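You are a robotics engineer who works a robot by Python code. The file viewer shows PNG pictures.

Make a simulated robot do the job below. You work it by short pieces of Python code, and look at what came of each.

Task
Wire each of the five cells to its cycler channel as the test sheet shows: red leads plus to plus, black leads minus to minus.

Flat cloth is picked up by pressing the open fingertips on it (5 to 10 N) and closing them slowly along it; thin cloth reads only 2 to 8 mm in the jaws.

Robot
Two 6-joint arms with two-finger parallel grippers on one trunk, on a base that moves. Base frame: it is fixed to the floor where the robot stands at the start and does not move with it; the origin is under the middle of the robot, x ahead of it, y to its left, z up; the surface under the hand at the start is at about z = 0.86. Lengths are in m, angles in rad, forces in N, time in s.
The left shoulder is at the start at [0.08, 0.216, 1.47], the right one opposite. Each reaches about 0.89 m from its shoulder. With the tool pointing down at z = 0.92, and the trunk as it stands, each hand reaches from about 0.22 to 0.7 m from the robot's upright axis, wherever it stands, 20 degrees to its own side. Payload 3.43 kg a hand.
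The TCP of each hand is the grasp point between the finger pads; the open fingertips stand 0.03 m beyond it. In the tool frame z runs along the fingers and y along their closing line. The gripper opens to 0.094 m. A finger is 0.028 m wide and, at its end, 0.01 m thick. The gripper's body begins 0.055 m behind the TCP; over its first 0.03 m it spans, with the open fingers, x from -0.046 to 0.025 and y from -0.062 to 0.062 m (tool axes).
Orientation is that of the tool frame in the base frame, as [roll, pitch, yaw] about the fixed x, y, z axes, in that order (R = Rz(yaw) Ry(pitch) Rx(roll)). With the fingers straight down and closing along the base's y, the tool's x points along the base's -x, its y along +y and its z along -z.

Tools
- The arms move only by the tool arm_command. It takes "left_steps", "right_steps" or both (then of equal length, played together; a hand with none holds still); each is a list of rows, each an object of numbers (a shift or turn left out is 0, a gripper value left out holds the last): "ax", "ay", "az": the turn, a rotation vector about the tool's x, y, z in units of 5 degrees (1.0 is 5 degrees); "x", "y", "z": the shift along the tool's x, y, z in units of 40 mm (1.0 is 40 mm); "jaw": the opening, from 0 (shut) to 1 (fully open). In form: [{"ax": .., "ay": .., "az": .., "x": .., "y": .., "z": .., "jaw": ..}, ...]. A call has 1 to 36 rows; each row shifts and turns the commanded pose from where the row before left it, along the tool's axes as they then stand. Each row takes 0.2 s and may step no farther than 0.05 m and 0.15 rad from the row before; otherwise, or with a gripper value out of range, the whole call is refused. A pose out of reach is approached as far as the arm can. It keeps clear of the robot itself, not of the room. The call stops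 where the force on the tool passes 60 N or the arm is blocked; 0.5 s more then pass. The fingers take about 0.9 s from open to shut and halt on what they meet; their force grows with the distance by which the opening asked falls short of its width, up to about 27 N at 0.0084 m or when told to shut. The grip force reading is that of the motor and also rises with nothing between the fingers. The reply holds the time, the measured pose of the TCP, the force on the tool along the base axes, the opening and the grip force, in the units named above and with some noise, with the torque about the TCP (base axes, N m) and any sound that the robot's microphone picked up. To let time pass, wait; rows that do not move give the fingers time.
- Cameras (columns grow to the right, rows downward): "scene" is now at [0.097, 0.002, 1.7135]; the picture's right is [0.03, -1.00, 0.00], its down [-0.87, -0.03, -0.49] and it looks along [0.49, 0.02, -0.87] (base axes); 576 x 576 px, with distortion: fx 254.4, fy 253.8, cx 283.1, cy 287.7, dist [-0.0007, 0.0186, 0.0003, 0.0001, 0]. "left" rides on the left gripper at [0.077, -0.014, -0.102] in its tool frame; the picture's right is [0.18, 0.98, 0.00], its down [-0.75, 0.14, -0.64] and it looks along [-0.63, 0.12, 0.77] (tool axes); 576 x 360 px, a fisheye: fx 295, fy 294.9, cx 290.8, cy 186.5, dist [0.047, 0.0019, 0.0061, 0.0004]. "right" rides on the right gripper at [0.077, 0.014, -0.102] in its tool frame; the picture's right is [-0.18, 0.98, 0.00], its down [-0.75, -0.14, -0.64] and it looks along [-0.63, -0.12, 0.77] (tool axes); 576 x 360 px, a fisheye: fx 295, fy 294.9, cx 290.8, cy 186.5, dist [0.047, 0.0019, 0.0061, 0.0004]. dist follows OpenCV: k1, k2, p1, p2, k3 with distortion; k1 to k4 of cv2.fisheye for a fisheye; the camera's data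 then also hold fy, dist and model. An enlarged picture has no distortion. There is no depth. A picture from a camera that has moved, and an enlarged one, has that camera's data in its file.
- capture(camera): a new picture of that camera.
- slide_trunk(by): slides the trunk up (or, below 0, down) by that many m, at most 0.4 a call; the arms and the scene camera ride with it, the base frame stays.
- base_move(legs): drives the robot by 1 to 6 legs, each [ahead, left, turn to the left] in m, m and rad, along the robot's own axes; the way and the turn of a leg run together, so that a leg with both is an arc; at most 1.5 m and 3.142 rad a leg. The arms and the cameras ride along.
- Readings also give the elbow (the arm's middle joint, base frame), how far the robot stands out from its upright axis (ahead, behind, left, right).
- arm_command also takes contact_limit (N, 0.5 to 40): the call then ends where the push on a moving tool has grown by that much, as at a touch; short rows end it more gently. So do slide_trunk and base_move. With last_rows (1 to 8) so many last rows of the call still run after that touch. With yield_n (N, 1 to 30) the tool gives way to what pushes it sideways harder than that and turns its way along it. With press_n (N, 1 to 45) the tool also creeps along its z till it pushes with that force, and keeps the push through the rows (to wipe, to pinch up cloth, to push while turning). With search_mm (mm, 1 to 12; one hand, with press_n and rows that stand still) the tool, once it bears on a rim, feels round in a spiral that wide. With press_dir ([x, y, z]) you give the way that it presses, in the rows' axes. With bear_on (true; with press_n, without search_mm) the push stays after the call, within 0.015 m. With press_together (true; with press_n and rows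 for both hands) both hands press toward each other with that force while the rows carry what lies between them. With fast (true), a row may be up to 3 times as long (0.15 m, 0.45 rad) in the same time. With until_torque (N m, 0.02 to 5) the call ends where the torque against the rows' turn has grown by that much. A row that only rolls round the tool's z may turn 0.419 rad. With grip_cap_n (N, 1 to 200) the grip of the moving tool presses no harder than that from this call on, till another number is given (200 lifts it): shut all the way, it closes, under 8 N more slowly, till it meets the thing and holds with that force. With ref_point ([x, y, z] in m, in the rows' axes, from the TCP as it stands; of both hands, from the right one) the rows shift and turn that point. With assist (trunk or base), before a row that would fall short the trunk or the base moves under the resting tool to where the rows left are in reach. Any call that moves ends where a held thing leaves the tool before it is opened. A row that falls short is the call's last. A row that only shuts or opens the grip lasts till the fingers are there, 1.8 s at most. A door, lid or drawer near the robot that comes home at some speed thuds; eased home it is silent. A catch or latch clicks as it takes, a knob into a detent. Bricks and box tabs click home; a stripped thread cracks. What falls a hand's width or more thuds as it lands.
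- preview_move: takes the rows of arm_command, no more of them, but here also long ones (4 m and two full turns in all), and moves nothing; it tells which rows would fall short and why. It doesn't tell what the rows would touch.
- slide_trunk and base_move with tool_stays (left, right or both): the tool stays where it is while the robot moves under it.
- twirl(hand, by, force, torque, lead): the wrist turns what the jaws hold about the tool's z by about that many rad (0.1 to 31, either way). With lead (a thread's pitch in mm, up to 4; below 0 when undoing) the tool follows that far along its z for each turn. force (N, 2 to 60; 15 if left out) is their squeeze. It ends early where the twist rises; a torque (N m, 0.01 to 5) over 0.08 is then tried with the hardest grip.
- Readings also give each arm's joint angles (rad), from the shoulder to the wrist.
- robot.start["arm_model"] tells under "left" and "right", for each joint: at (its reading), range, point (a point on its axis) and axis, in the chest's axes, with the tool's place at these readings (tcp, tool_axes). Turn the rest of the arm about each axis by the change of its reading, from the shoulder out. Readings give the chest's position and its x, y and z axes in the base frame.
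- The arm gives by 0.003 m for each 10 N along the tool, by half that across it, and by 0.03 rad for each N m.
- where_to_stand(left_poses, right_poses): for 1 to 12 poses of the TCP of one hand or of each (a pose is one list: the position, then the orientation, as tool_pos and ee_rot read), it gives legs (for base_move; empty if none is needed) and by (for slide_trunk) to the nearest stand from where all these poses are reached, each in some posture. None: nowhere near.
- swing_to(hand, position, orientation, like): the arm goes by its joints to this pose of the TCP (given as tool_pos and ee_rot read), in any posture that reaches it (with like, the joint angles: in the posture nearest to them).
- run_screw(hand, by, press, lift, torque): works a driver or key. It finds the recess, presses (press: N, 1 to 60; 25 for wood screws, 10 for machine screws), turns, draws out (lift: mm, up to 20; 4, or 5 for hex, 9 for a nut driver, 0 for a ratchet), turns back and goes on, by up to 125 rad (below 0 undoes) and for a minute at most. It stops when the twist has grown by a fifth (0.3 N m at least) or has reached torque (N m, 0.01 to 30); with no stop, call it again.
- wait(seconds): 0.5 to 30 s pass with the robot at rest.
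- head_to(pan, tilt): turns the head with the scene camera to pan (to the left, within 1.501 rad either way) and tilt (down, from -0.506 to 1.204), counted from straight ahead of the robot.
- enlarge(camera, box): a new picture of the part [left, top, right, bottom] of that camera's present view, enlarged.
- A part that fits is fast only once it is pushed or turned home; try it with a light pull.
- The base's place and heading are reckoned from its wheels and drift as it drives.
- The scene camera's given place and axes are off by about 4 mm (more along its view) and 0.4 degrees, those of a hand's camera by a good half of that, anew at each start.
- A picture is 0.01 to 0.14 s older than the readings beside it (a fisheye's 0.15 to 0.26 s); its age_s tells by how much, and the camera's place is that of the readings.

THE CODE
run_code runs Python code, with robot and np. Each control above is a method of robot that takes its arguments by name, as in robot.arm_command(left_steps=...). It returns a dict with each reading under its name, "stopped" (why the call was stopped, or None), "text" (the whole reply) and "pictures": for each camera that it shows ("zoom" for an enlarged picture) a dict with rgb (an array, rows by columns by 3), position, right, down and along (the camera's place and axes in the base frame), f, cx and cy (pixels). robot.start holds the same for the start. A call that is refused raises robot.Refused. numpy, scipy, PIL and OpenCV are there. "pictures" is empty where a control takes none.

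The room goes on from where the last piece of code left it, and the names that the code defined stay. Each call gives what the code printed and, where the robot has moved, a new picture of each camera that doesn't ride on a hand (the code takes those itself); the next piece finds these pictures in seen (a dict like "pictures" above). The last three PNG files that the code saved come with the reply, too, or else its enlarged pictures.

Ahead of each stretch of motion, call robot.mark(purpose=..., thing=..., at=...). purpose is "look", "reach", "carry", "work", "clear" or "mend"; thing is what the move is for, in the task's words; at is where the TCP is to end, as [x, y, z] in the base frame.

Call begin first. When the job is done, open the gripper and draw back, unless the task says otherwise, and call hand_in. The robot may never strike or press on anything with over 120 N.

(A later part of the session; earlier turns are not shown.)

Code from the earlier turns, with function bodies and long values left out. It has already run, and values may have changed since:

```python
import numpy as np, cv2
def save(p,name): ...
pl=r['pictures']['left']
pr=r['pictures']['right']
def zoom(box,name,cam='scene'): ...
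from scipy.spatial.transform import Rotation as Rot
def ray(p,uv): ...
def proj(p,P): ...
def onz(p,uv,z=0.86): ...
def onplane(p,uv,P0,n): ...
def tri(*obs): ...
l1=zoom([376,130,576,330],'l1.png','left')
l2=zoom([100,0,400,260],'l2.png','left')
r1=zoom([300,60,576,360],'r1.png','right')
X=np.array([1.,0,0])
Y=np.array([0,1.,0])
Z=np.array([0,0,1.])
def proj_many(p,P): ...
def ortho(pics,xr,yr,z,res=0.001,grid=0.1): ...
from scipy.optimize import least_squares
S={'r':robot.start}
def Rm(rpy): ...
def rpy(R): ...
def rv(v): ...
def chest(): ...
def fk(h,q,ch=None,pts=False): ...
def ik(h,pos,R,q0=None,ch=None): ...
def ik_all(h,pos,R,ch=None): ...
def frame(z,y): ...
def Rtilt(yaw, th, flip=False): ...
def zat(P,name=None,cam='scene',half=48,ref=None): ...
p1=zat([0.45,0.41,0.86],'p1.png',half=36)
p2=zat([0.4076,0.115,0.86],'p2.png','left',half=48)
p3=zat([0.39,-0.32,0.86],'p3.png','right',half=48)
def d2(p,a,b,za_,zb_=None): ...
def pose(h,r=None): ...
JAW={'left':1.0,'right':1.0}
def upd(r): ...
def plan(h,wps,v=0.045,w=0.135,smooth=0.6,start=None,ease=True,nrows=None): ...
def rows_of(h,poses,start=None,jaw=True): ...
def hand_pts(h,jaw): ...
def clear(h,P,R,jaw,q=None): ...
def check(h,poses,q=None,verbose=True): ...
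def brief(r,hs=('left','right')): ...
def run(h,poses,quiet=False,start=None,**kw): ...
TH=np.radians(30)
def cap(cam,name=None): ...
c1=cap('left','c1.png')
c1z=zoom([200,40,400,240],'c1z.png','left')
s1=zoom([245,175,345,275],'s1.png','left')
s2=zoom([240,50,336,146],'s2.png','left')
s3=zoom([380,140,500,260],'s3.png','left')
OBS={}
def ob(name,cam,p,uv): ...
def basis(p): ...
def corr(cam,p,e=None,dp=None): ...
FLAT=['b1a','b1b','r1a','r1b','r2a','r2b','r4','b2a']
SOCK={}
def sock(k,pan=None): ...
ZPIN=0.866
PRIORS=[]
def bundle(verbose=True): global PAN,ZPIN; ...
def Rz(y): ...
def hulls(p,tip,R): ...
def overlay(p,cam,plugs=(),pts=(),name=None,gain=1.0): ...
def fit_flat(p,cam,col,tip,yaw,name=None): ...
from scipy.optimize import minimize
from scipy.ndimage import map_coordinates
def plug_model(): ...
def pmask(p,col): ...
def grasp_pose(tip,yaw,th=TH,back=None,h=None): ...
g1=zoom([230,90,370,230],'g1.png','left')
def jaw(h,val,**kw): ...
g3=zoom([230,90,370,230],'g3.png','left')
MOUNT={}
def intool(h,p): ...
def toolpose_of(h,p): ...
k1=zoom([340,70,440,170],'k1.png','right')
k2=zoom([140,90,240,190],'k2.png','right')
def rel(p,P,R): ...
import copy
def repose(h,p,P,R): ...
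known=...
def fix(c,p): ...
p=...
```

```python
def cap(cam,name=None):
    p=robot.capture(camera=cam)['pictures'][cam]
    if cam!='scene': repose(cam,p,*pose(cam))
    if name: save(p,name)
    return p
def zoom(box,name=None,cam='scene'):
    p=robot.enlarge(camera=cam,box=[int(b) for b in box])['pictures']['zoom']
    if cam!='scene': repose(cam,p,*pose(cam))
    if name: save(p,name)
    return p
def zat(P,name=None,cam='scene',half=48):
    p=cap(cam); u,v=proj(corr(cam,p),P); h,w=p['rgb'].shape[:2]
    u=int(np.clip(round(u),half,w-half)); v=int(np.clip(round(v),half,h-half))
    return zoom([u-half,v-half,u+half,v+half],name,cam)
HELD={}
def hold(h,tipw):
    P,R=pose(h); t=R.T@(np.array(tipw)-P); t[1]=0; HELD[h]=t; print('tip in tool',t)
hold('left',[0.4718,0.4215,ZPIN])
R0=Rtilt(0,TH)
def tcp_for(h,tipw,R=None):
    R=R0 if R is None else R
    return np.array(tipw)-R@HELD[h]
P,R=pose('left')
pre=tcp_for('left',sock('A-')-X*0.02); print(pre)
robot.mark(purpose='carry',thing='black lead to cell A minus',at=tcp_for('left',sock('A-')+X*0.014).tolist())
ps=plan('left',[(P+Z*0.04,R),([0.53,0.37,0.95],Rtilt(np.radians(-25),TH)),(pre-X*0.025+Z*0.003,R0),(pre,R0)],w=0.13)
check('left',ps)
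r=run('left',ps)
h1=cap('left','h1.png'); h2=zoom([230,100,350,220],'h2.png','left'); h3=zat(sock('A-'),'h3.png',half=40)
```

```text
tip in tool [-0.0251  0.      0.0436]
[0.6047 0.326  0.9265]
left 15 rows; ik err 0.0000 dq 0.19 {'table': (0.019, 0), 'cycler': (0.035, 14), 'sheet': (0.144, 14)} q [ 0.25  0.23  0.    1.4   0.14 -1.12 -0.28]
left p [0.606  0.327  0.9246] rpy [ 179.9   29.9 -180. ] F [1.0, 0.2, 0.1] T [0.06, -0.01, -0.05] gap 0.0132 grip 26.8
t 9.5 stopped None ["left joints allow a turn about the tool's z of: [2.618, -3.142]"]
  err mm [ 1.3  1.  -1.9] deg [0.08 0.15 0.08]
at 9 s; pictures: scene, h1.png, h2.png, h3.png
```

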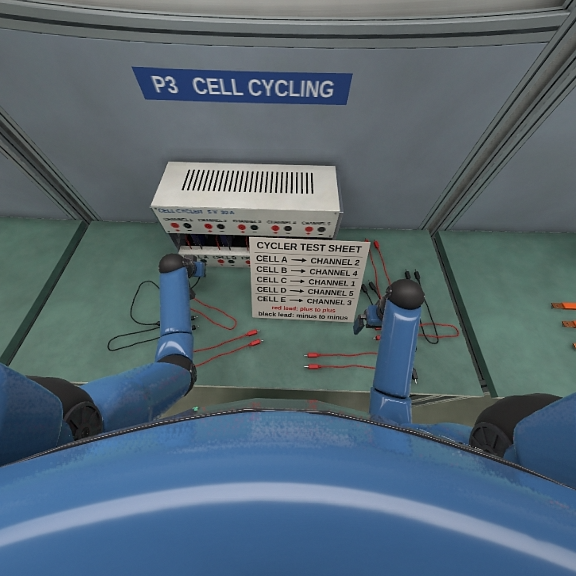

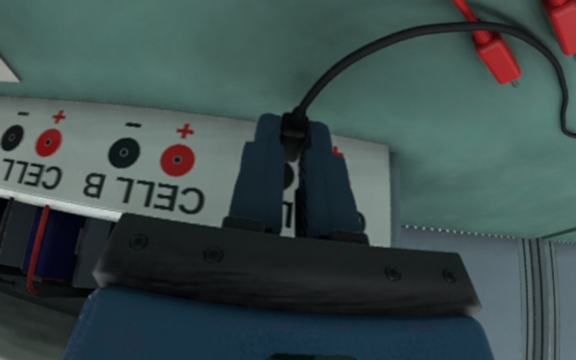

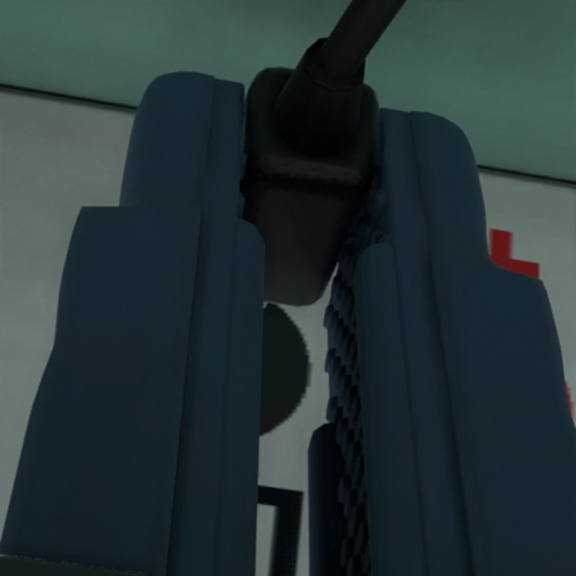

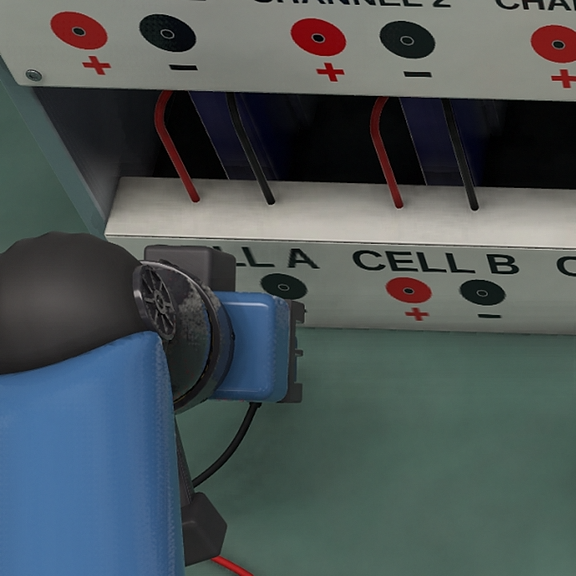

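```python
h4=zoom([105,105,205,205],'h4.png','left'); h5=zoom([0,40,130,170],'h5.png','left'); h6=zoom([310,120,410,220],'h6.png','left')
for p in (h4,h5): print([(k,proj(corr('left',p),sock(k)).round(1)) for k in ('B+','B-','C+','C-')])
print([(k,proj(corr('scene',h3),sock(k)).round(1)) for k in ('1+','1-','2+','2-','3+','A-','B+','B-')])
```

```text
[('B+', array([437. , 342.5])), ('B-', array([137.7, 298.8])), ('C+', array([-407. ,  219.1])), ('C-', array([-752.6,  168.6]))]
[('B+', array([697. , 493.5])), ('B-', array([557.4, 473.1])), ('C+', array([303.4, 436. ])), ('C-', array([142.2, 412.4]))]
[('1+', array([79.7, 30.4])), ('1-', array([168.4,  32.8])), ('2+', array([319. ,  36.9])), ('2-', array([408. ,  39.3])), ('3+', array([559.1,  43.4])), ('A-', array([284.2, 286.9])), ('B+', array([409.1, 290.5])), ('B-', array([482.9, 292.6]))]
at 9 s; pictures: h4.png, h5.png, h6.png
```

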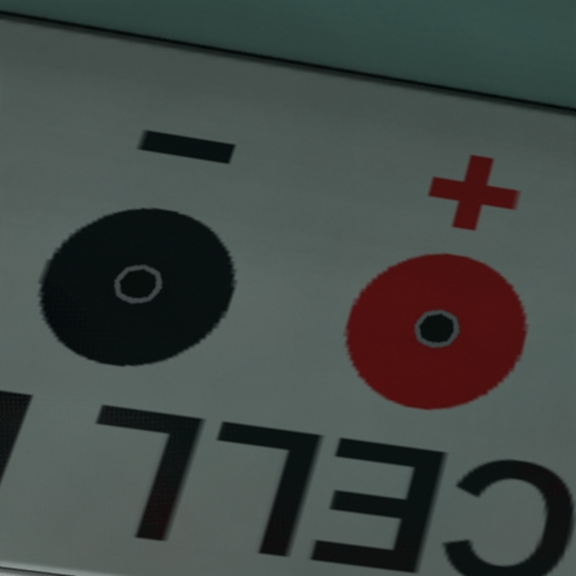

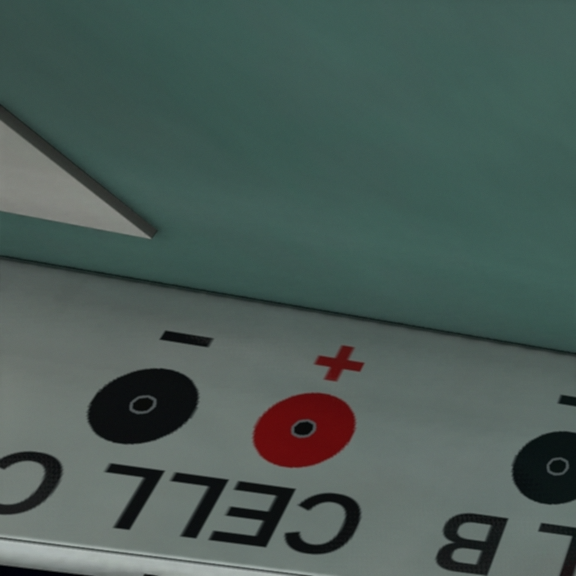

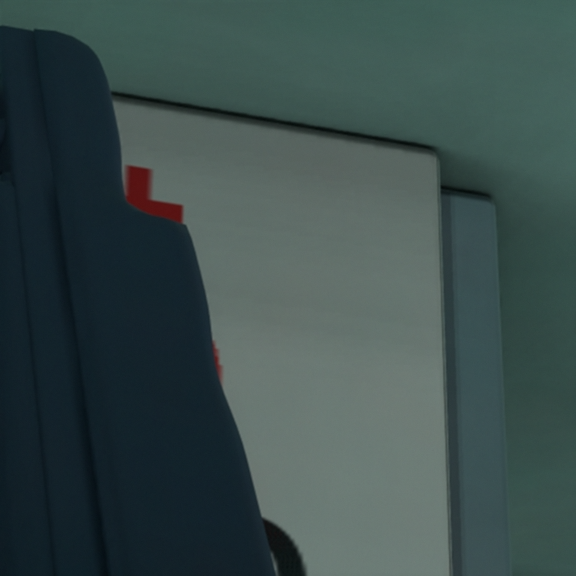

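```python
ob('B+','left',h4,(437,329)); ob('B-','left',h4,(138,284)); ob('B-','left',h5,(557,466)); ob('C+','left',h5,(303,429)); ob('C-','left',h5,(143,404))
ob('pBL','left',h6,(439,151))
for k,uv in zip(('1+','1-','2+','2-','3+','A-','B+','B-'),[(79,31),(167,33),(318,37),(407,39),(558,44),(283,287),(408,291),(483,293)]): ob(k,'scene',h3,uv)
PRIORS.append(lambda pan,zp,Pn:(zp-Pn['pBL'][2]-0.0065)/0.0007)
PT=bundle(); print(PT['b1a'],PT['pBL'],PT['pTL'])
print('foot corner',onz(corr('left',h5),(152,238),ZPIN-0.007+0.004),onz(corr('left',h5),(157,232),ZPIN-0.007))
Pq,Rq=g3['tcp']; t=Rq.T@(PT['b1a']-Pq); print('tip in tool',t,HELD)
def aim(h,k,pics,uvs,ks):
    # offset of the seen sockets from the model, on the panel's plane
    return [ (onplane(corr(h,p),uv,sock(kk),X)-sock(kk))*1e3 for p,uv,kk in zip(pics,uvs,ks)]
print(aim('left','A-',[h4,h4,h5,h5],[(437,329),(138,284),(303,429),(143,404)],['B+','B-','C+','C-']))
P,R=pose('left'); print('tip now',P+R@t,'sock',sock('A-'))
overlay(h2,'left',[(P+R@np.array([t[0],0,t[2]]),R@R0.T)],[sock('A-')],'f1.png',gain=2.5);
```

```text
cost 14.419837328578133
scene [ 1.  -0.7  4.9] [ 0.07  0.18 -0.23]
left [-0.1 -0.5 -2.2] [ 0.01  0.01 -0.16]
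right [-0.6  0.4  1.1] [ 0.02 -0.07  0.23]
PAN [0.6678 0.3657 0.9    0.0015 0.1946 0.0001 0.1078 0.04  ] sd [0.0007 0.0007 0.0015 0.0029 0.0014 0.0012 0.0003 0.0002] ZPIN 0.8672254543365839 0.001430819215078192
[0.472  0.4211 0.8674] [0.6686 0.4088 0.8606] [0.6697 0.4086 0.9409]
foot corner [0.6416 0.1195 0.8642] [0.6442 0.1163 0.8602]
tip in tool [-0.0251 -0.0004  0.0445] {'left': array([-0.0251,  0.    ,  0.0436])}
[array([ 0.    , -0.0777, -0.6202]), array([ 0.    , -0.1028, -0.686 ]), array([ 0.    , -0.1771, -0.4699]), array([ 0.    , -0.1502, -0.8149])]
tip now [0.6499 0.3267 0.8985] sock [0.6678 0.3257 0.9   ]
at 9 s; pictures: f1.png
```

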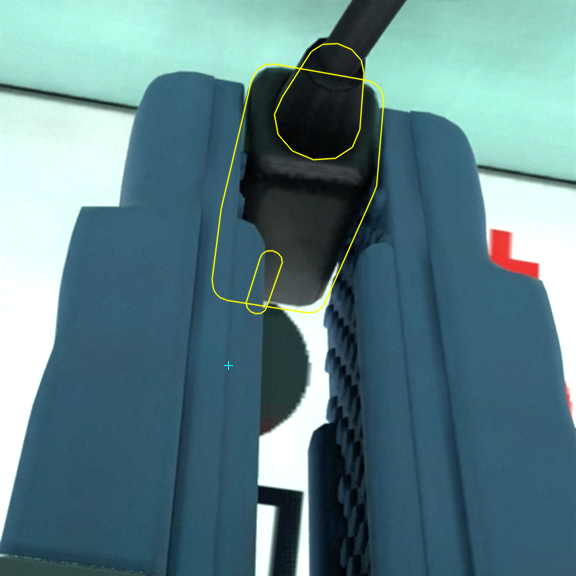

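```python
HELD['left']=np.array([t[0],0,t[2]])
def tipnow(h):
    P,R=pose(h); return P+R@HELD[h]
tg=tcp_for('left',sock('A-')-X*0.004)
r=run('left',plan('left',[(tg,R0)],nrows=2))
print('tip-sock mm',(tipnow('left')-sock('A-'))*1e3)
h7=zoom([105,105,235,235],'h7.png','left'); h8=zoom([230,100,350,220],None,'left')
overlay(h8,'left',[(tipnow('left'),pose('left')[1]@R0.T)],[sock('A-')],'f1.png',gain=2.0)
overlay(h7,'left',[],[sock('B+'),sock('B-')],'h7.png',gain=1.5);
```

```text
left p [0.6213 0.3256 0.9266] rpy [179.9  29.7 179.9] F [0.9, 0.2, 0.2] T [-0.01, -0.02, -0.05] gap 0.0132 grip 27.0
t 10.3 stopped None ["left joints allow a turn about the tool's z of: [2.618, -3.142]"]
  err mm [ 1.4 -0.1  0.7] deg [ 0.08  0.26 -0.05]
tip-sock mm [-2.7004 -0.1205  0.463 ]
at 10 s; pictures: scene, f1.png, h7.png
```

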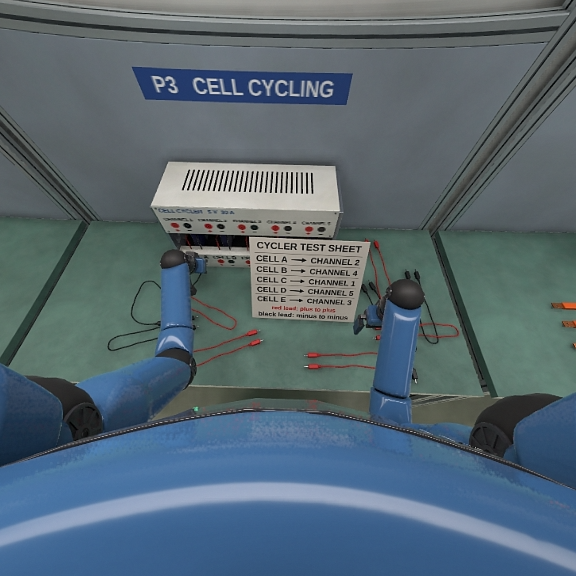

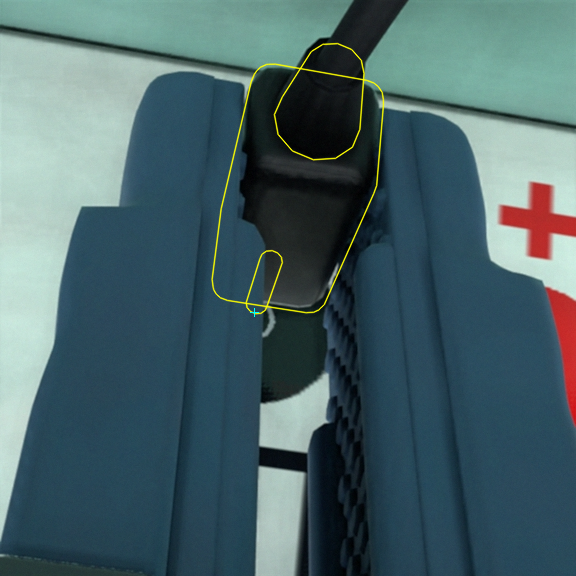

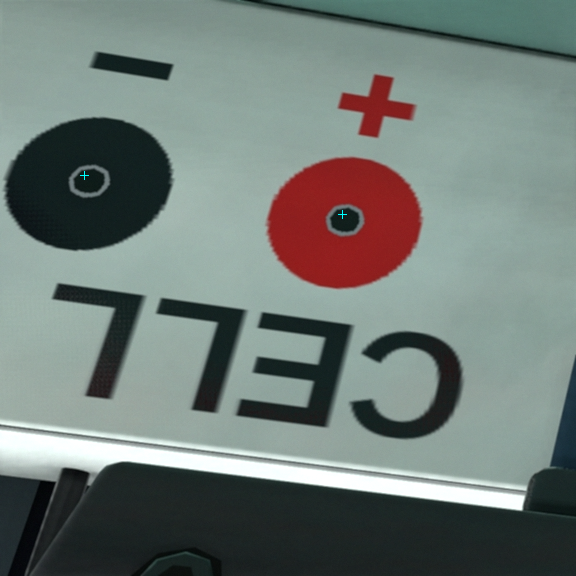

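```python
print('given delta',(h7['given']['position']-h4['given']['position'])*1e3,'tcp delta',(h7['position']-h4['position'])*1e3)
P,R=pose('left')
robot.mark(purpose='work',thing='black plug into cell A minus',at=(P+X*0.0175).tolist())
r=run('left',plan('left',[(P+X*0.020,R)],nrows=5,ease=False),contact_limit=12)
print('tip-sock mm',(tipnow('left')-sock('A-'))*1e3)
h7=zoom([105,105,235,235],None,'left'); h8=zoom([230,100,350,220],None,'left')
overlay(h8,'left',[(tipnow('left'),pose('left')[1]@R0.T)],[sock('A-')],'f1.png',gain=2.0)
overlay(h7,'left',[],[sock('B+'),sock('B-')],'h7.png',gain=1.5);
```

```text
given delta [12.4 -2.2  1.7] tcp delta [15.3697 -1.1433  2.235 ]
left p [0.6332 0.3264 0.9277] rpy [-180.    29.5 -180. ] F [-11.2, -0.7, 0.5] T [0.01, 0.24, 0.02] gap 0.0132 grip 27.2
t 11.7 stopped None ["left joints allow a turn about the tool's z of: [2.618, -3.142]"]
  err mm [-8.1  0.8  1.1] deg [-0.06  0.23  0.09]
tip-sock mm [9.0945 0.7225 1.3879]
at 12 s; pictures: scene, f1.png, h7.png
```

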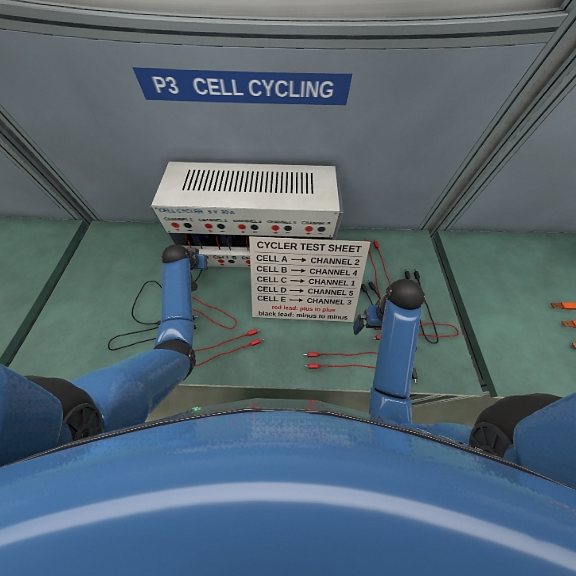

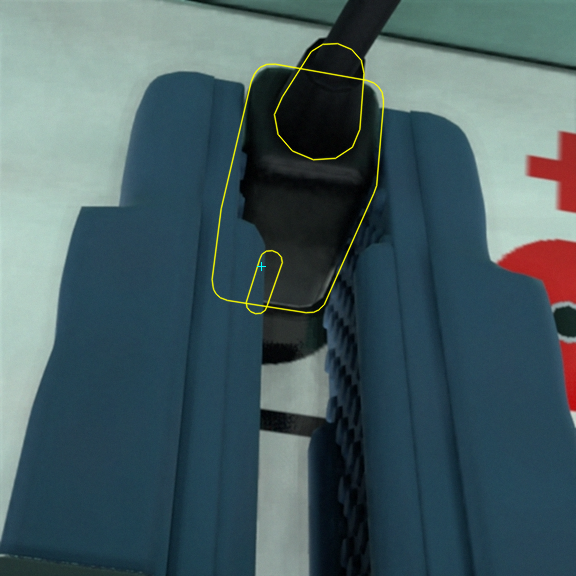

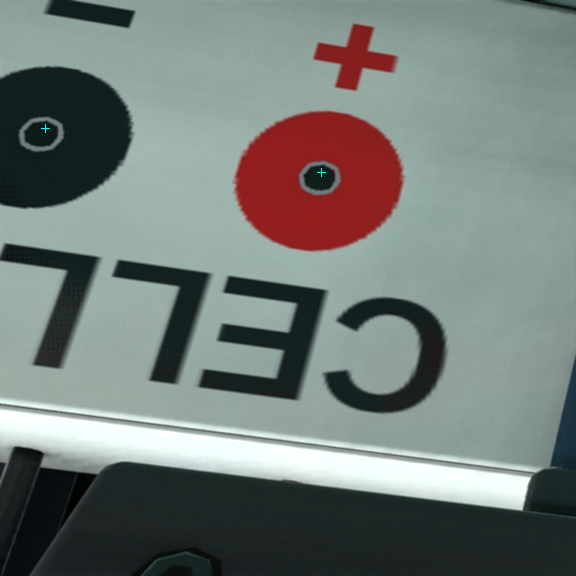

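```python
P,R=pose('left')
r=run('left',plan('left',[(P+X*0.008,R)],nrows=4,ease=False),contact_limit=13)
print('tip-sock mm',(tipnow('left')-sock('A-'))*1e3)
h7=zoom([85,95,225,235],None,'left'); h8=zoom([230,100,370,240],None,'left')
overlay(h8,'left',[(tipnow('left'),pose('left')[1]@R0.T)],[sock('A-'),sock('A+')],'f1.png',gain=2.0)
overlay(h7,'left',[],[sock('B+'),sock('B-')],'h7.png',gain=1.5);
```

```text
left p [0.6396 0.3263 0.9263] rpy [-180.    29.3 -180. ] F [-17.6, 0.0, 1.5] T [-0.01, 0.3, 0.01] gap 0.0132 grip 26.6
t 12.8 stopped None ["left joints allow a turn about the tool's z of: [2.618, -3.142]", 'heard: snap']
  err mm [-1.6 -0.1 -1.4] deg [-0.05  0.17 -0.03]
tip-sock mm [15.4153  0.578  -0.1432]
at 13 s; pictures: scene, f1.png, h7.png
```

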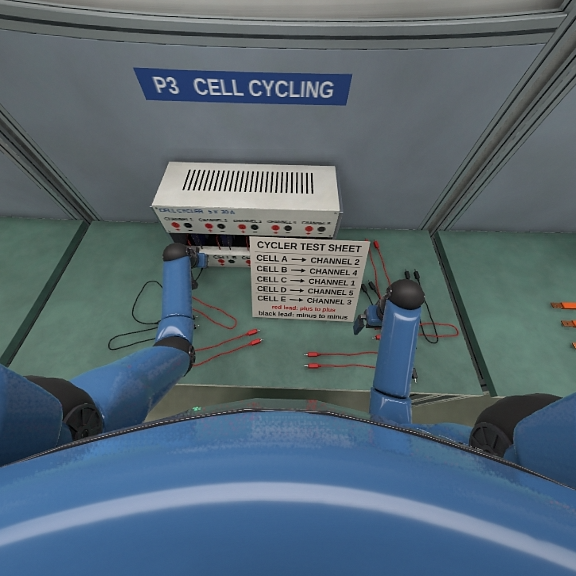

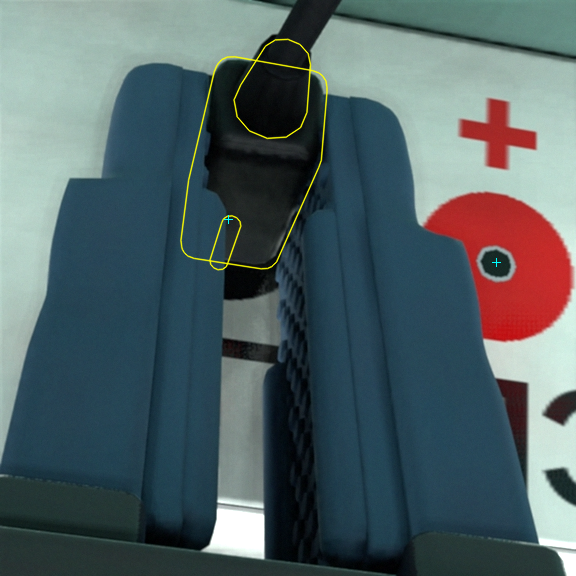

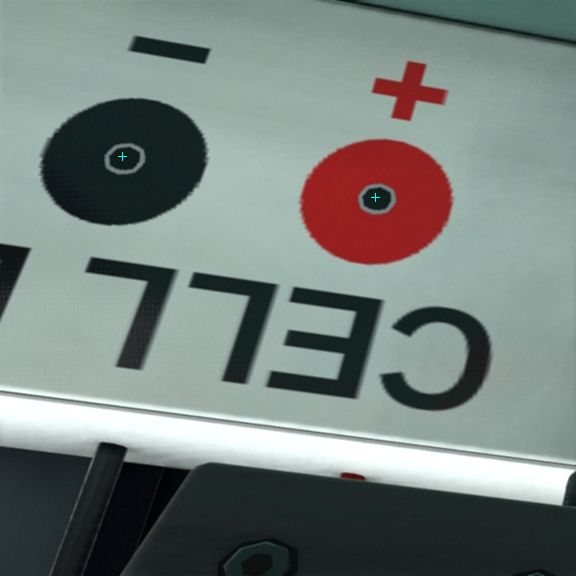

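```python
ob('A+','left',h8,(497,263)); ob('B+','left',h7,(377,199)); ob('B-','left',h7,(125,159))
a1=zat([0.47,0.48,0.86],'a1.png',half=60)
overlay(a1,'scene',[(np.array([0.435,0.4223,ZPIN]),Rz(np.radians(-93.5)))],name='a1.png');
a2=cap('left','a2.png')
```

```text
at 13 s; pictures: a1.png, a2.png
```

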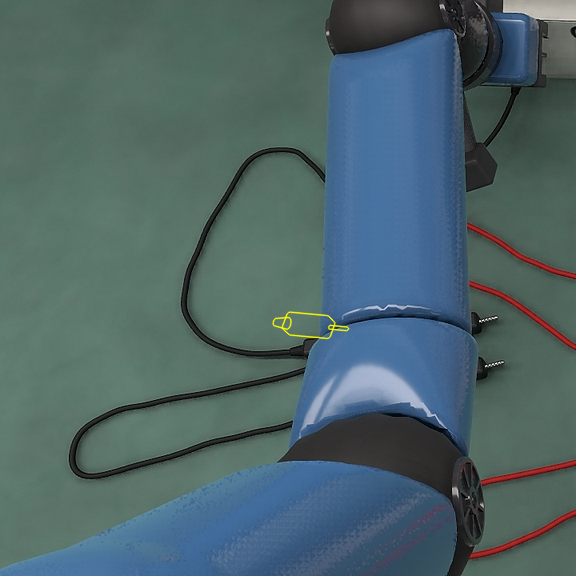

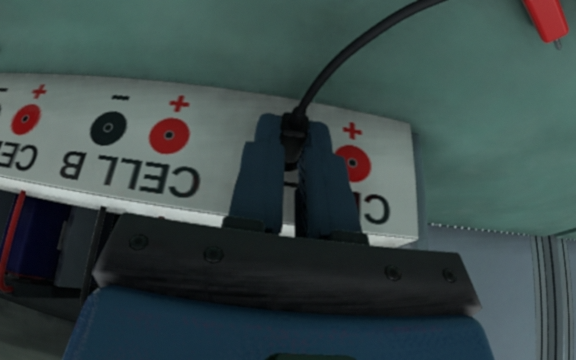

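```python
a3=zoom([380,0,576,150],None,'left')
overlay(a3,'left',[(PT['r1a'],Rz(np.radians(64.5))),(PT['r1b'],Rz(np.radians(64.5)))],name='a3.png',gain=1.4)
for uv in [(78,180),(402,220),(105,240),(408,272)]: print(uv,onz(corr('left',s1),uv,0.864))
a4=zoom([0,0,150,150],'a4.png','left')
# postures for taking the sheet by its side edges
nS=np.array([-.866,0,.5]); vS=np.array([.5,0,.866])
for h,sg,y in (('left',-1,0.118-0.0),('right',1,-0.240+0.0)):
  for a in (-30,0,20):
    for s in (1,-1):
      zt_=sg*Y*np.cos(np.radians(a))+vS*np.sin(np.radians(a))
      P=np.array([0.448,y,0.864])+vS*0.2
      print(h,a,s,'cam side',(frame(zt_,s*nS)[:,0]).round(1),[q.round(2).tolist() for q in ik_all(h,P,frame(zt_,s*nS))])
```

```text
(78, 180) [0.4534 0.1129 0.864 ]
(402, 220) [0.5605 0.1143 0.864 ]
(105, 240) [0.4639 0.0348 0.864 ]
(408, 272) [0.5764 0.0438 0.864 ]
left -30 1 cam side [ 0.4 -0.5  0.7] [[0.15, 0.52, 0.0, 1.01, 1.07, -1.94, 1.93], [0.15, 0.52, 0.0, 1.01, -2.07, 1.94, -1.21]]
left -30 -1 cam side [-0.4  0.5 -0.7] [[0.15, 0.52, 0.0, 1.01, 1.07, -1.94, -1.21], [0.15, 0.52, 0.0, 1.01, -2.07, 1.94, 1.93]]
left 0 1 cam side [0.5 0.  0.9] [[0.22, 0.44, 0.0, 0.86, 1.51, -1.79, 1.82], [0.22, 0.44, 0.0, 0.87, -1.63, 1.79, -1.32]]
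left 0 -1 cam side [-0.5 -0.  -0.9] [[0.22, 0.44, 0.0, 0.86, 1.51, -1.79, -1.32], [0.22, 0.44, 0.0, 0.87, -1.63, 1.79, 1.82]]
left 20 1 cam side [0.5 0.3 0.8] [[0.21, 0.41, 0.0, 0.69, -1.32, 1.73, -1.46], [0.21, 0.41, 0.0, 0.69, 1.83, -1.73, 1.68]]
left 20 -1 cam side [-0.5 -0.3 -0.8] [[0.21, 0.41, 0.0, 0.69, 1.83, -1.73, -1.46], [0.21, 0.41, 0.0, 0.69, -1.32, 1.73, 1.68]]
right -30 1 cam side [-0.4 -0.5 -0.7] []
right -30 -1 cam side [0.4 0.5 0.7] []
right 0 1 cam side [-0.5  0.  -0.9] [[0.45, 0.67, 0.0, 0.45, 1.36, -1.98, -1.54], [0.45, 0.67, 0.0, 0.45, -1.78, 1.98, 1.6]]
right 0 -1 cam side [ 0.5 -0.   0.9] [[0.45, 0.67, 0.0, 0.45, 1.36, -1.98, 1.6], [0.45, 0.67, 0.0, 0.45, -1.78, 1.98, -1.54]]
right 20 1 cam side [-0.5  0.3 -0.8] []
right 20 -1 cam side [ 0.5 -0.3  0.8] []
at 13 s; pictures: a3.png, a4.png
```

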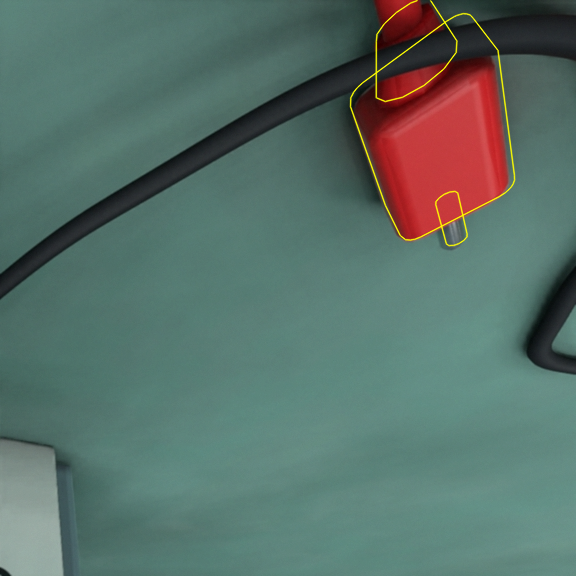

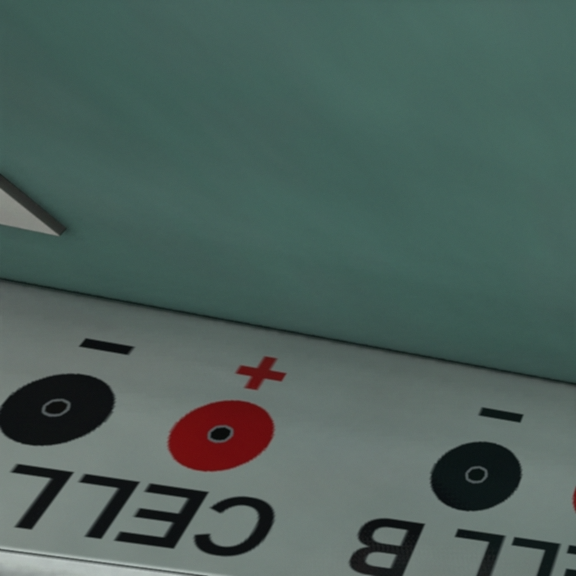

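```python
def release_rows(h,opn=0.30):
    P,R=pose(h)
    return [(P-X*0.003,R,opn),(P-X*0.003,R,opn),(P-X*0.003,R,opn)]
def hover_of(Pg,Rg,d=0.05): return Pg-Rg[:,2]*d+Z*0.005
P,R=pose('left')
robot.mark(purpose='clear',thing='black plug in cell A minus',at=(P-R[:,2]*0.05).tolist())
r=run('left',release_rows('left')[:2])
b1=zoom([230,100,370,240],'b1.png','left')
```

```text
left p [0.6405 0.3244 0.9281] rpy [-179.9   29.9  180. ] F [-9.3, -4.8, 2.1] T [-0.04, 0.1, 0.03] gap 0.0269 grip 0.1
t 13.7 stopped None ["left joints allow a turn about the tool's z of: [2.618, -3.142]"]
  err mm [ 3.9 -1.9  1.8] deg [-0.05 -0.57 -0.1 ]
at 14 s; pictures: scene, b1.png
```

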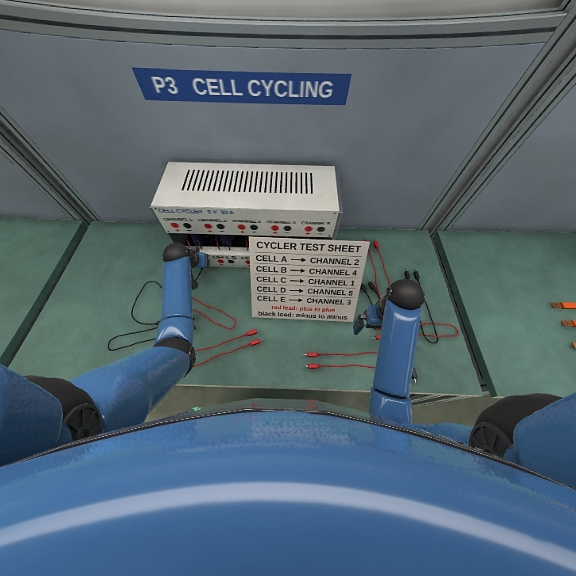

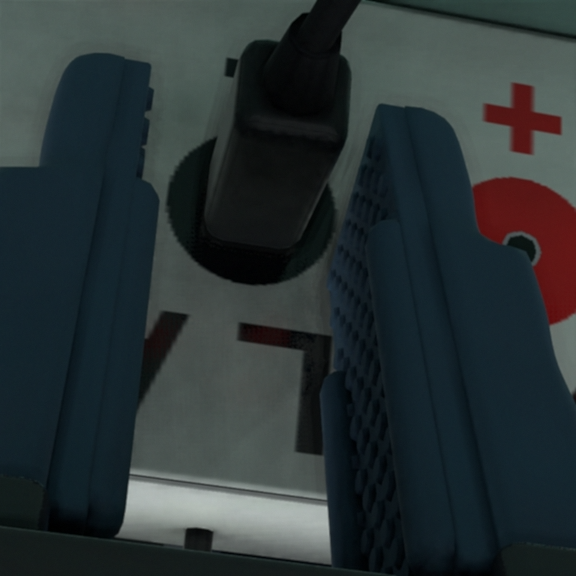

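```python
BACK=0.046
def cmd_est(h):
    # the commanded pose lies beyond the measured one by the arm's give
    P,R=pose(h); F=np.array(S['r'].get(h+'_mean force',S['r'][h+'_force']))
    if np.linalg.norm(F)<3: return P,R
    return P-F*np.array([0.00033,0.0002,0.0002]),R
P,R=pose('left')
yaw=np.radians(64.5); tip=PT['r1b'].copy(); Pg,Rg=grasp_pose(tip,yaw); hv=hover_of(Pg,Rg,0.06)
robot.mark(purpose='reach',thing='red lead for cell A, first plug',at=Pg.tolist())
st=cmd_est('left')
ps=plan('left',[(P-X*0.015+Z*0.012,R0),(P-X*0.05+Z*0.05,R0),(hv,Rg)],start=st)
check('left',ps)
r=run('left',ps,start=st)
b2=zat(tip-Rz(yaw)[:,0]*0.03,None,'left',half=70)
overlay(b2,'left',[(PT['r1a'],Rz(yaw)),(PT['r1b'],Rz(yaw))],name='b2.png',gain=1.3)
b3=cap('left','b3.png'); b4=zat([0.56,0.42,0.87],'b4.png',half=56)
```

```text
left 11 rows; ik err 0.0000 dq 0.19 {'table': (0.049, 0), 'cycler': (0.013, 0), 'sheet': (0.133, 10)} q [ 0.21  0.09  0.    1.65 -0.41 -1.41  0.91]
left p [0.5036 0.3901 0.9495] rpy [-179.5   30.1 -115.3] F [1.1, -0.3, -0.3] T [0.01, 0.0, 0.01] gap 0.0279 grip 0.0
t 16.4 stopped None ["left joints allow a turn about the tool's z of: [3.84, -2.094]"]
  err mm [ 1.4  0.4 -1.6] deg [-0.11 -0.42 -0.08]
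at 16 s; pictures: scene, b2.png, b3.png, b4.png
```

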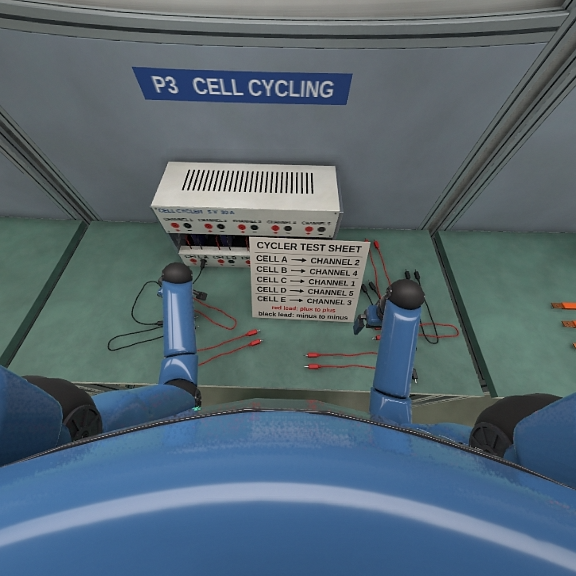

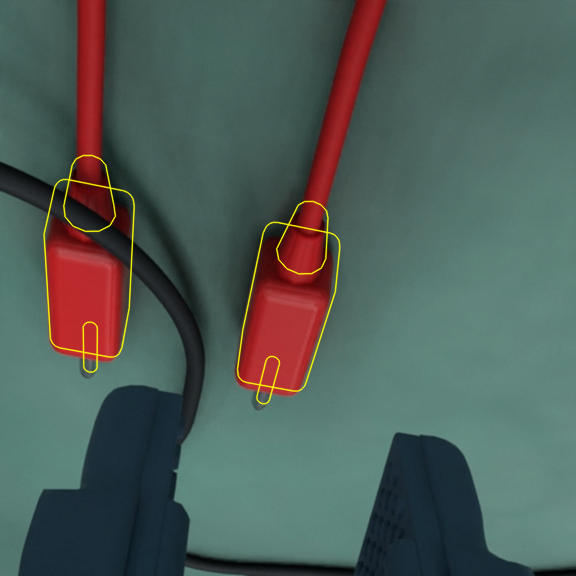

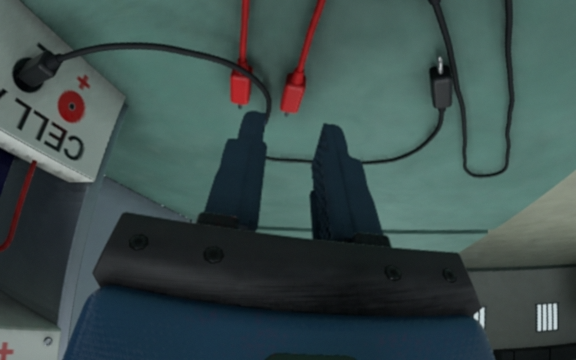

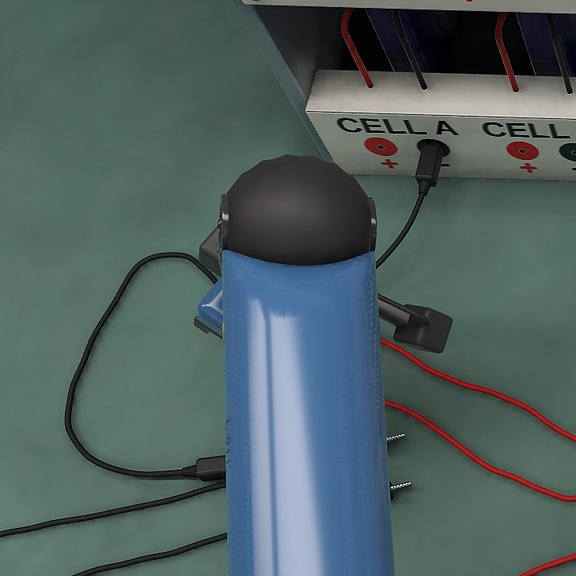

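```python
PL,PW,PH,PIN,REL=0.031,0.0136,0.0136,0.0142,0.0098; PM=plug_model()
t_,yw=fit_flat(b2,'left','red',tip,yaw,'f1.png'); print('scene said',tip)
tip=(t_*0.6+tip*0.4); tip[2]=ZPIN; yaw=(yw+yaw)/2
Pg,Rg=grasp_pose(tip,yaw)
robot.mark(purpose='reach',thing='red lead for cell A, first plug',at=Pg.tolist())
ps=plan('left',[(Pg-Rg[:,2]*0.025,Rg,0.26),(Pg,Rg,0.26)],v=0.02)
r=run('left',ps)
def tool_zoom(h,name=None):
    return zoom([230,90,370,230] if h=='left' else [212,90,352,230],name,h)
g1=tool_zoom('left'); t_,yw=fit_flat(g1,'left','red',tip,yaw,'f2.png')
P,R=pose('left'); print('tip in tool',R.T@(t_-P),'centre',R.T@(t_-Rz(yw)[:,0]*0.035-P))
```

```text
fit left tip [0.5364 0.4601 0.8672] yaw 63.9 score 0.43
scene said [0.5349 0.4583 0.867 ]
left p [0.5138 0.4178 0.8953] rpy [ 180.    29.9 -115.5] F [0.1, -0.1, 0.2] T [-0.04, 0.01, 0.02] gap 0.025 grip 0.0
t 17.8 stopped None ["left joints allow a turn about the tool's z of: [3.84, -1.92]"]
  err mm [-2.  -0.2  0.9] deg [-0.12  0.09  0.28]
fit left tip [0.5348 0.4598 0.8672] yaw 64.4 score 0.37
tip in tool [-0.0268 -0.0009  0.0477] centre [ 0.0036 -0.0009  0.0303]
at 18 s; pictures: scene, f1.png, f2.png
```

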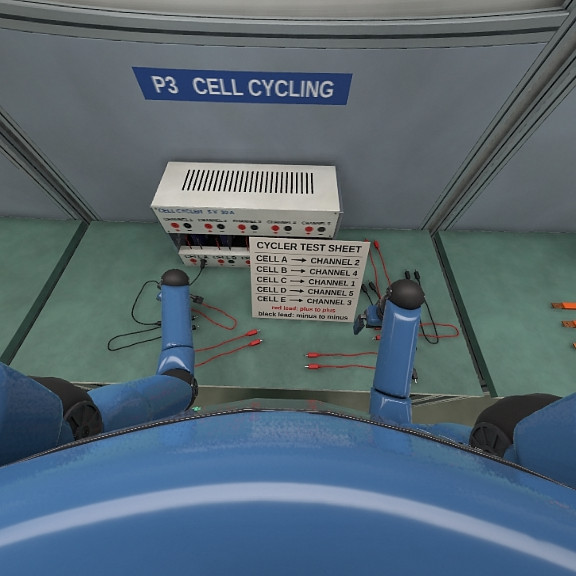

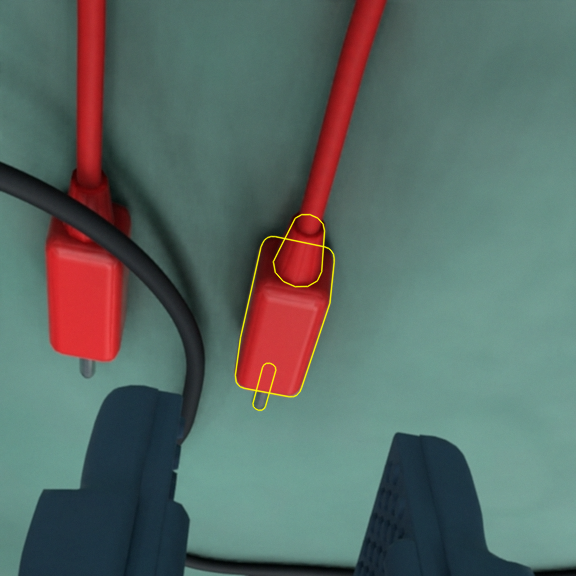

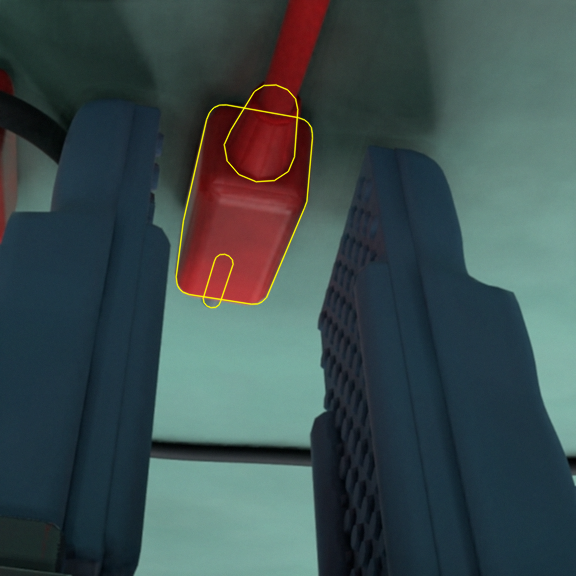

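```python
def blend(A,B,w):
    return A[0]+(B[0]-A[0])*w, rv(Rot.from_matrix(B[1]@A[1].T).as_rotvec()*w)@A[1]
CMD={'left':blend(pose('left'),(Pg,Rg),0.33),'right':(np.array([0.3758,-0.2656,0.9999]),Rtilt(0,0))}
FREE={'left':True,'right':True}
LOG=[]
def est(h):
    return blend(pose(h),CMD[h],0.55) if FREE[h] else pose(h)
def plan0(h,wps,**kw): return plan(h,wps,start=CMD[h],**kw)
def settle(h,poses,r,contact=False):
    tgt=poses[-1]; P,R=pose(h); F=np.array(r[h+'_force'])
    if poses[-1][2] is not None: JAW[h]=poses[-1][2]
    e=P-tgt[0]; ea=np.degrees(Rot.from_matrix(R@tgt[1].T).as_rotvec())
    if r['stopped'] is None and np.linalg.norm(F)<3.5 and np.linalg.norm(e)<0.005 and np.linalg.norm(ea)<2:
        CMD[h]=blend(tgt[:2],(P,R),0.25); FREE[h]=True; LOG.append((h,e,ea))
    else:
        FREE[h]=False
        c=P-F*0.00035
        if np.linalg.norm(c-tgt[0])<0.003: CMD[h]=(tgt[0],tgt[1])
        elif contact:
            d=tgt[0]-CMD[h][0]; d/=np.linalg.norm(d); CMD[h]=(CMD[h][0]+d*((c-CMD[h][0])@d),tgt[1])
        else: CMD[h]=(c,R)
    print('  err mm',(e*1e3).round(1),'deg',ea.round(2))
def run(h,poses,**kw):
    r=upd(robot.arm_command(**{h+'_steps':rows_of(h,poses,CMD[h])},**kw)); brief(r,(h,))
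    settle(h,poses,r,'contact_limit' in kw); return r
def cap(cam,name=None):
    p=robot.capture(camera=cam)['pictures'][cam]
    if cam!='scene': repose(cam,p,*est(cam))
    if name: save(p,name)
    return p
def zoom(box,name=None,cam='scene'):
    p=robot.enlarge(camera=cam,box=[int(b) for b in box])['pictures']['zoom']
    if cam!='scene': repose(cam,p,*est(cam))
    if name: save(p,name)
    return p
def tipnow(h):
    P,R=est(h); return P+R@HELD[h]
def hold(h,tipw):
    P,R=est(h); t=R.T@(np.array(tipw)-P); print('tip in tool',t); t[1]=0; HELD[h]=t
g1=tool_zoom('left'); tg_,_=fit_flat(g1,'left','red',tip,yaw)
hold('left',(tg_+tip)/2)
r=jaw('left',0)
g3=tool_zoom('left','g3.png')
P,R=CMD['left']
pre=tcp_for('left',sock('A+')-X*0.012)
robot.mark(purpose='carry',thing='red lead to cell A plus',at=tcp_for('left',sock('A+')+X*0.014).tolist())
ps=plan0('left',[(P+Z*0.035,R),(pre-X*0.045+Z*0.022+Y*0.005,Rtilt(np.radians(12),TH)),(pre-X*0.015+Z*0.002,R0),(pre,R0)],w=0.13)
check('left',ps)
r=run('left',ps)
h1=cap('left','h1.png'); h2=tool_zoom('left'); overlay(h2,'left',[(tipnow('left'),est('left')[1]@R0.T)],[sock('A+')],'h2.png',gain=1.5);
```

```text
fit left tip [0.5352 0.4596 0.8672] yaw 64.4 score 0.37
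tip in tool [-0.0267 -0.0013  0.0475]
left p [0.514  0.4178 0.8949] rpy [ 180.    29.9 -115.5] F [1.1, 0.5, -0.3] T [-0.02, 0.0, 0.0] gap 0.013 grip 27.5
t 18.3 stopped None ["left joints allow a turn about the tool's z of: [3.84, -1.92]"]
left 11 rows; ik err 0.0000 dq 0.15 {'table': (0.019, 0), 'cycler': (0.031, 10), 'sheet': (0.152, 0)} q [ 0.34  0.27  0.    1.33  0.19 -1.12 -0.38]
left p [0.609  0.3656 0.9268] rpy [179.8  29.9 179.7] F [-0.2, 0.5, 0.1] T [0.0, 0.01, 0.03] gap 0.013 grip 26.9
t 21.0 stopped None ["left joints allow a turn about the tool's z of: [2.618, -3.316]"]
  err mm [ 0.1 -0.1 -1. ] deg [ 0.18  0.09 -0.16]
at 21 s; pictures: scene, g3.png, h1.png, h2.png
```

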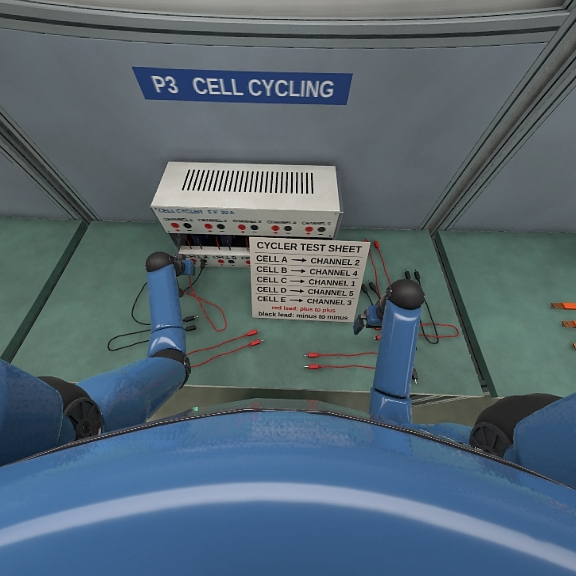

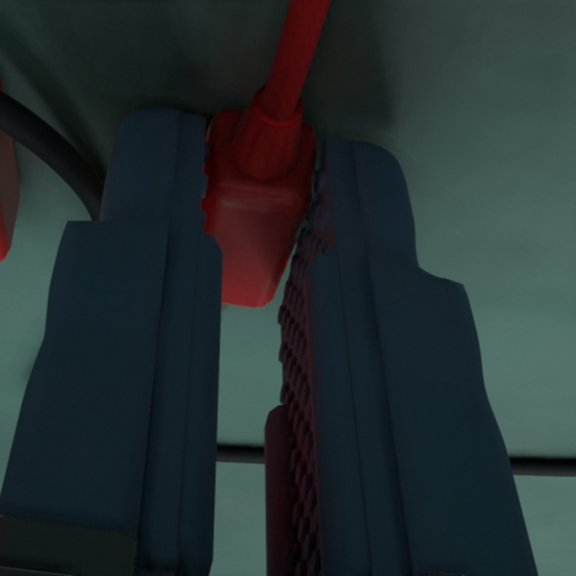

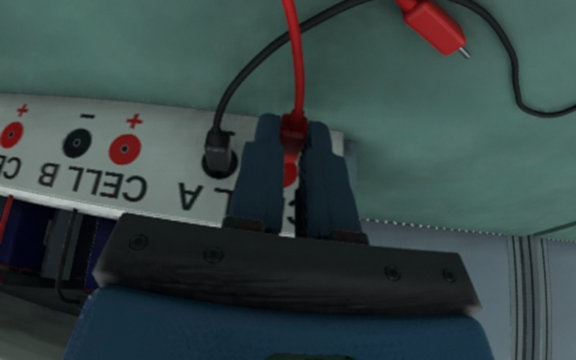

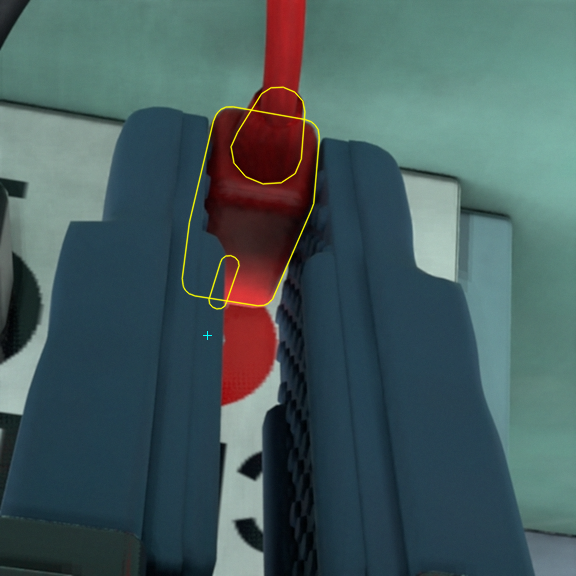

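```python
RD=0.012
def disc_fit(p,cam,k,rng=0.004):
    q=corr(cam,p); c=sock(k); G=cv2.GaussianBlur(p['rgb'][...,1].astype(np.float32),(0,0),1.0)
    a=np.linspace(0,2*np.pi,72,endpoint=False); U=np.stack([0*a,np.cos(a),np.sin(a)],1)
    def sc(d,dr,full=False):
        cc=c+np.array([0,d[0],d[1]])
        i=map_coordinates(G,proj_many(q,cc+U*(RD-dr)).T[::-1],order=1,mode='constant',cval=np.nan)
        o=map_coordinates(G,proj_many(q,cc+U*(RD+dr)).T[::-1],order=1,mode='constant',cval=np.nan)
        v=np.nan_to_num((o-i)/(o+i+10))
        return v if full else np.clip(v,0,.6).mean()
    g=np.arange(-rng,rng+1e-6,0.0005); M=np.array([[sc((y,z),.0006) for z in g] for y in g]); iy,iz=np.unravel_index(M.argmax(),M.shape)
    x=np.array([g[iy],g[iz]])*1e3
    s=minimize(lambda x:-sc(x*1e-3,.0003),x,method='Nelder-Mead',options=dict(initial_simplex=x+np.r_[[np.zeros(2)],np.eye(2)*.3],xatol=.02,fatol=1e-5))
    frac=(sc(s.x*1e-3,.0007,True)>.25).mean()
    return s.x*1e-3,frac,proj(q,c+np.r_[0,s.x*1e-3])
def panel_fix(h,k,store=True,minfrac=0.55):
    """true tool place minus believed, from the socket discs near k"""
    full=cap(h); q=corr(h,full); obs=[]
    for kk in SOCK:
        if SOCK[kk][0]!=SOCK[k][0] or abs(sock(kk)[1]-sock(k)[1])>0.19: continue
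        u,v=proj(q,sock(kk))
        if not(15<u<561 and 15<v<260): continue
        zz=zat(sock(kk),None,h,half=48); d,fr,uv=disc_fit(zz,h,kk)
        print('  ',kk,(d*1e3).round(2),'seen %.2f'%fr)
        if fr>=minfrac: obs.append((kk,zz,uv,fr))
    if not obs: return None
    def f(x):
        res=[x/np.array([.0009,.002,.002])]
        for kk,zz,uv,fr in obs:
            d=onplane(corr(h,zz,dp=np.r_[x,0,0,0]),uv,sock(kk),X)-sock(kk); res.append(d[1:]/(0.0002/fr**2))
        return np.concatenate(res)
    x=least_squares(f,np.zeros(3),x_scale=1e-3,loss='soft_l1').x
    if store:
        for kk,zz,uv,fr in obs:
            if fr>.8: ob(kk,h,zz,uv)
    print('  tool is off by mm',(x*1e3).round(2)); return x
dx=panel_fix('left','A+')
print('tip-sock',(tipnow('left')+dx-sock('A+'))*1e3)
```

```text
A+ [-0.24  0.73] seen 0.29
   A- [-0.14  0.6 ] seen 0.74
   B+ [-0.33  0.63] seen 1.00
   B- [-0.56  0.59] seen 1.00
  tool is off by mm [ 0.46  0.14 -0.8 ]
tip-sock [-11.5307   0.0698  -1.4243]
at 21 s; pictures: 109_zoom.png, 111_zoom.png, 113_zoom.png
```

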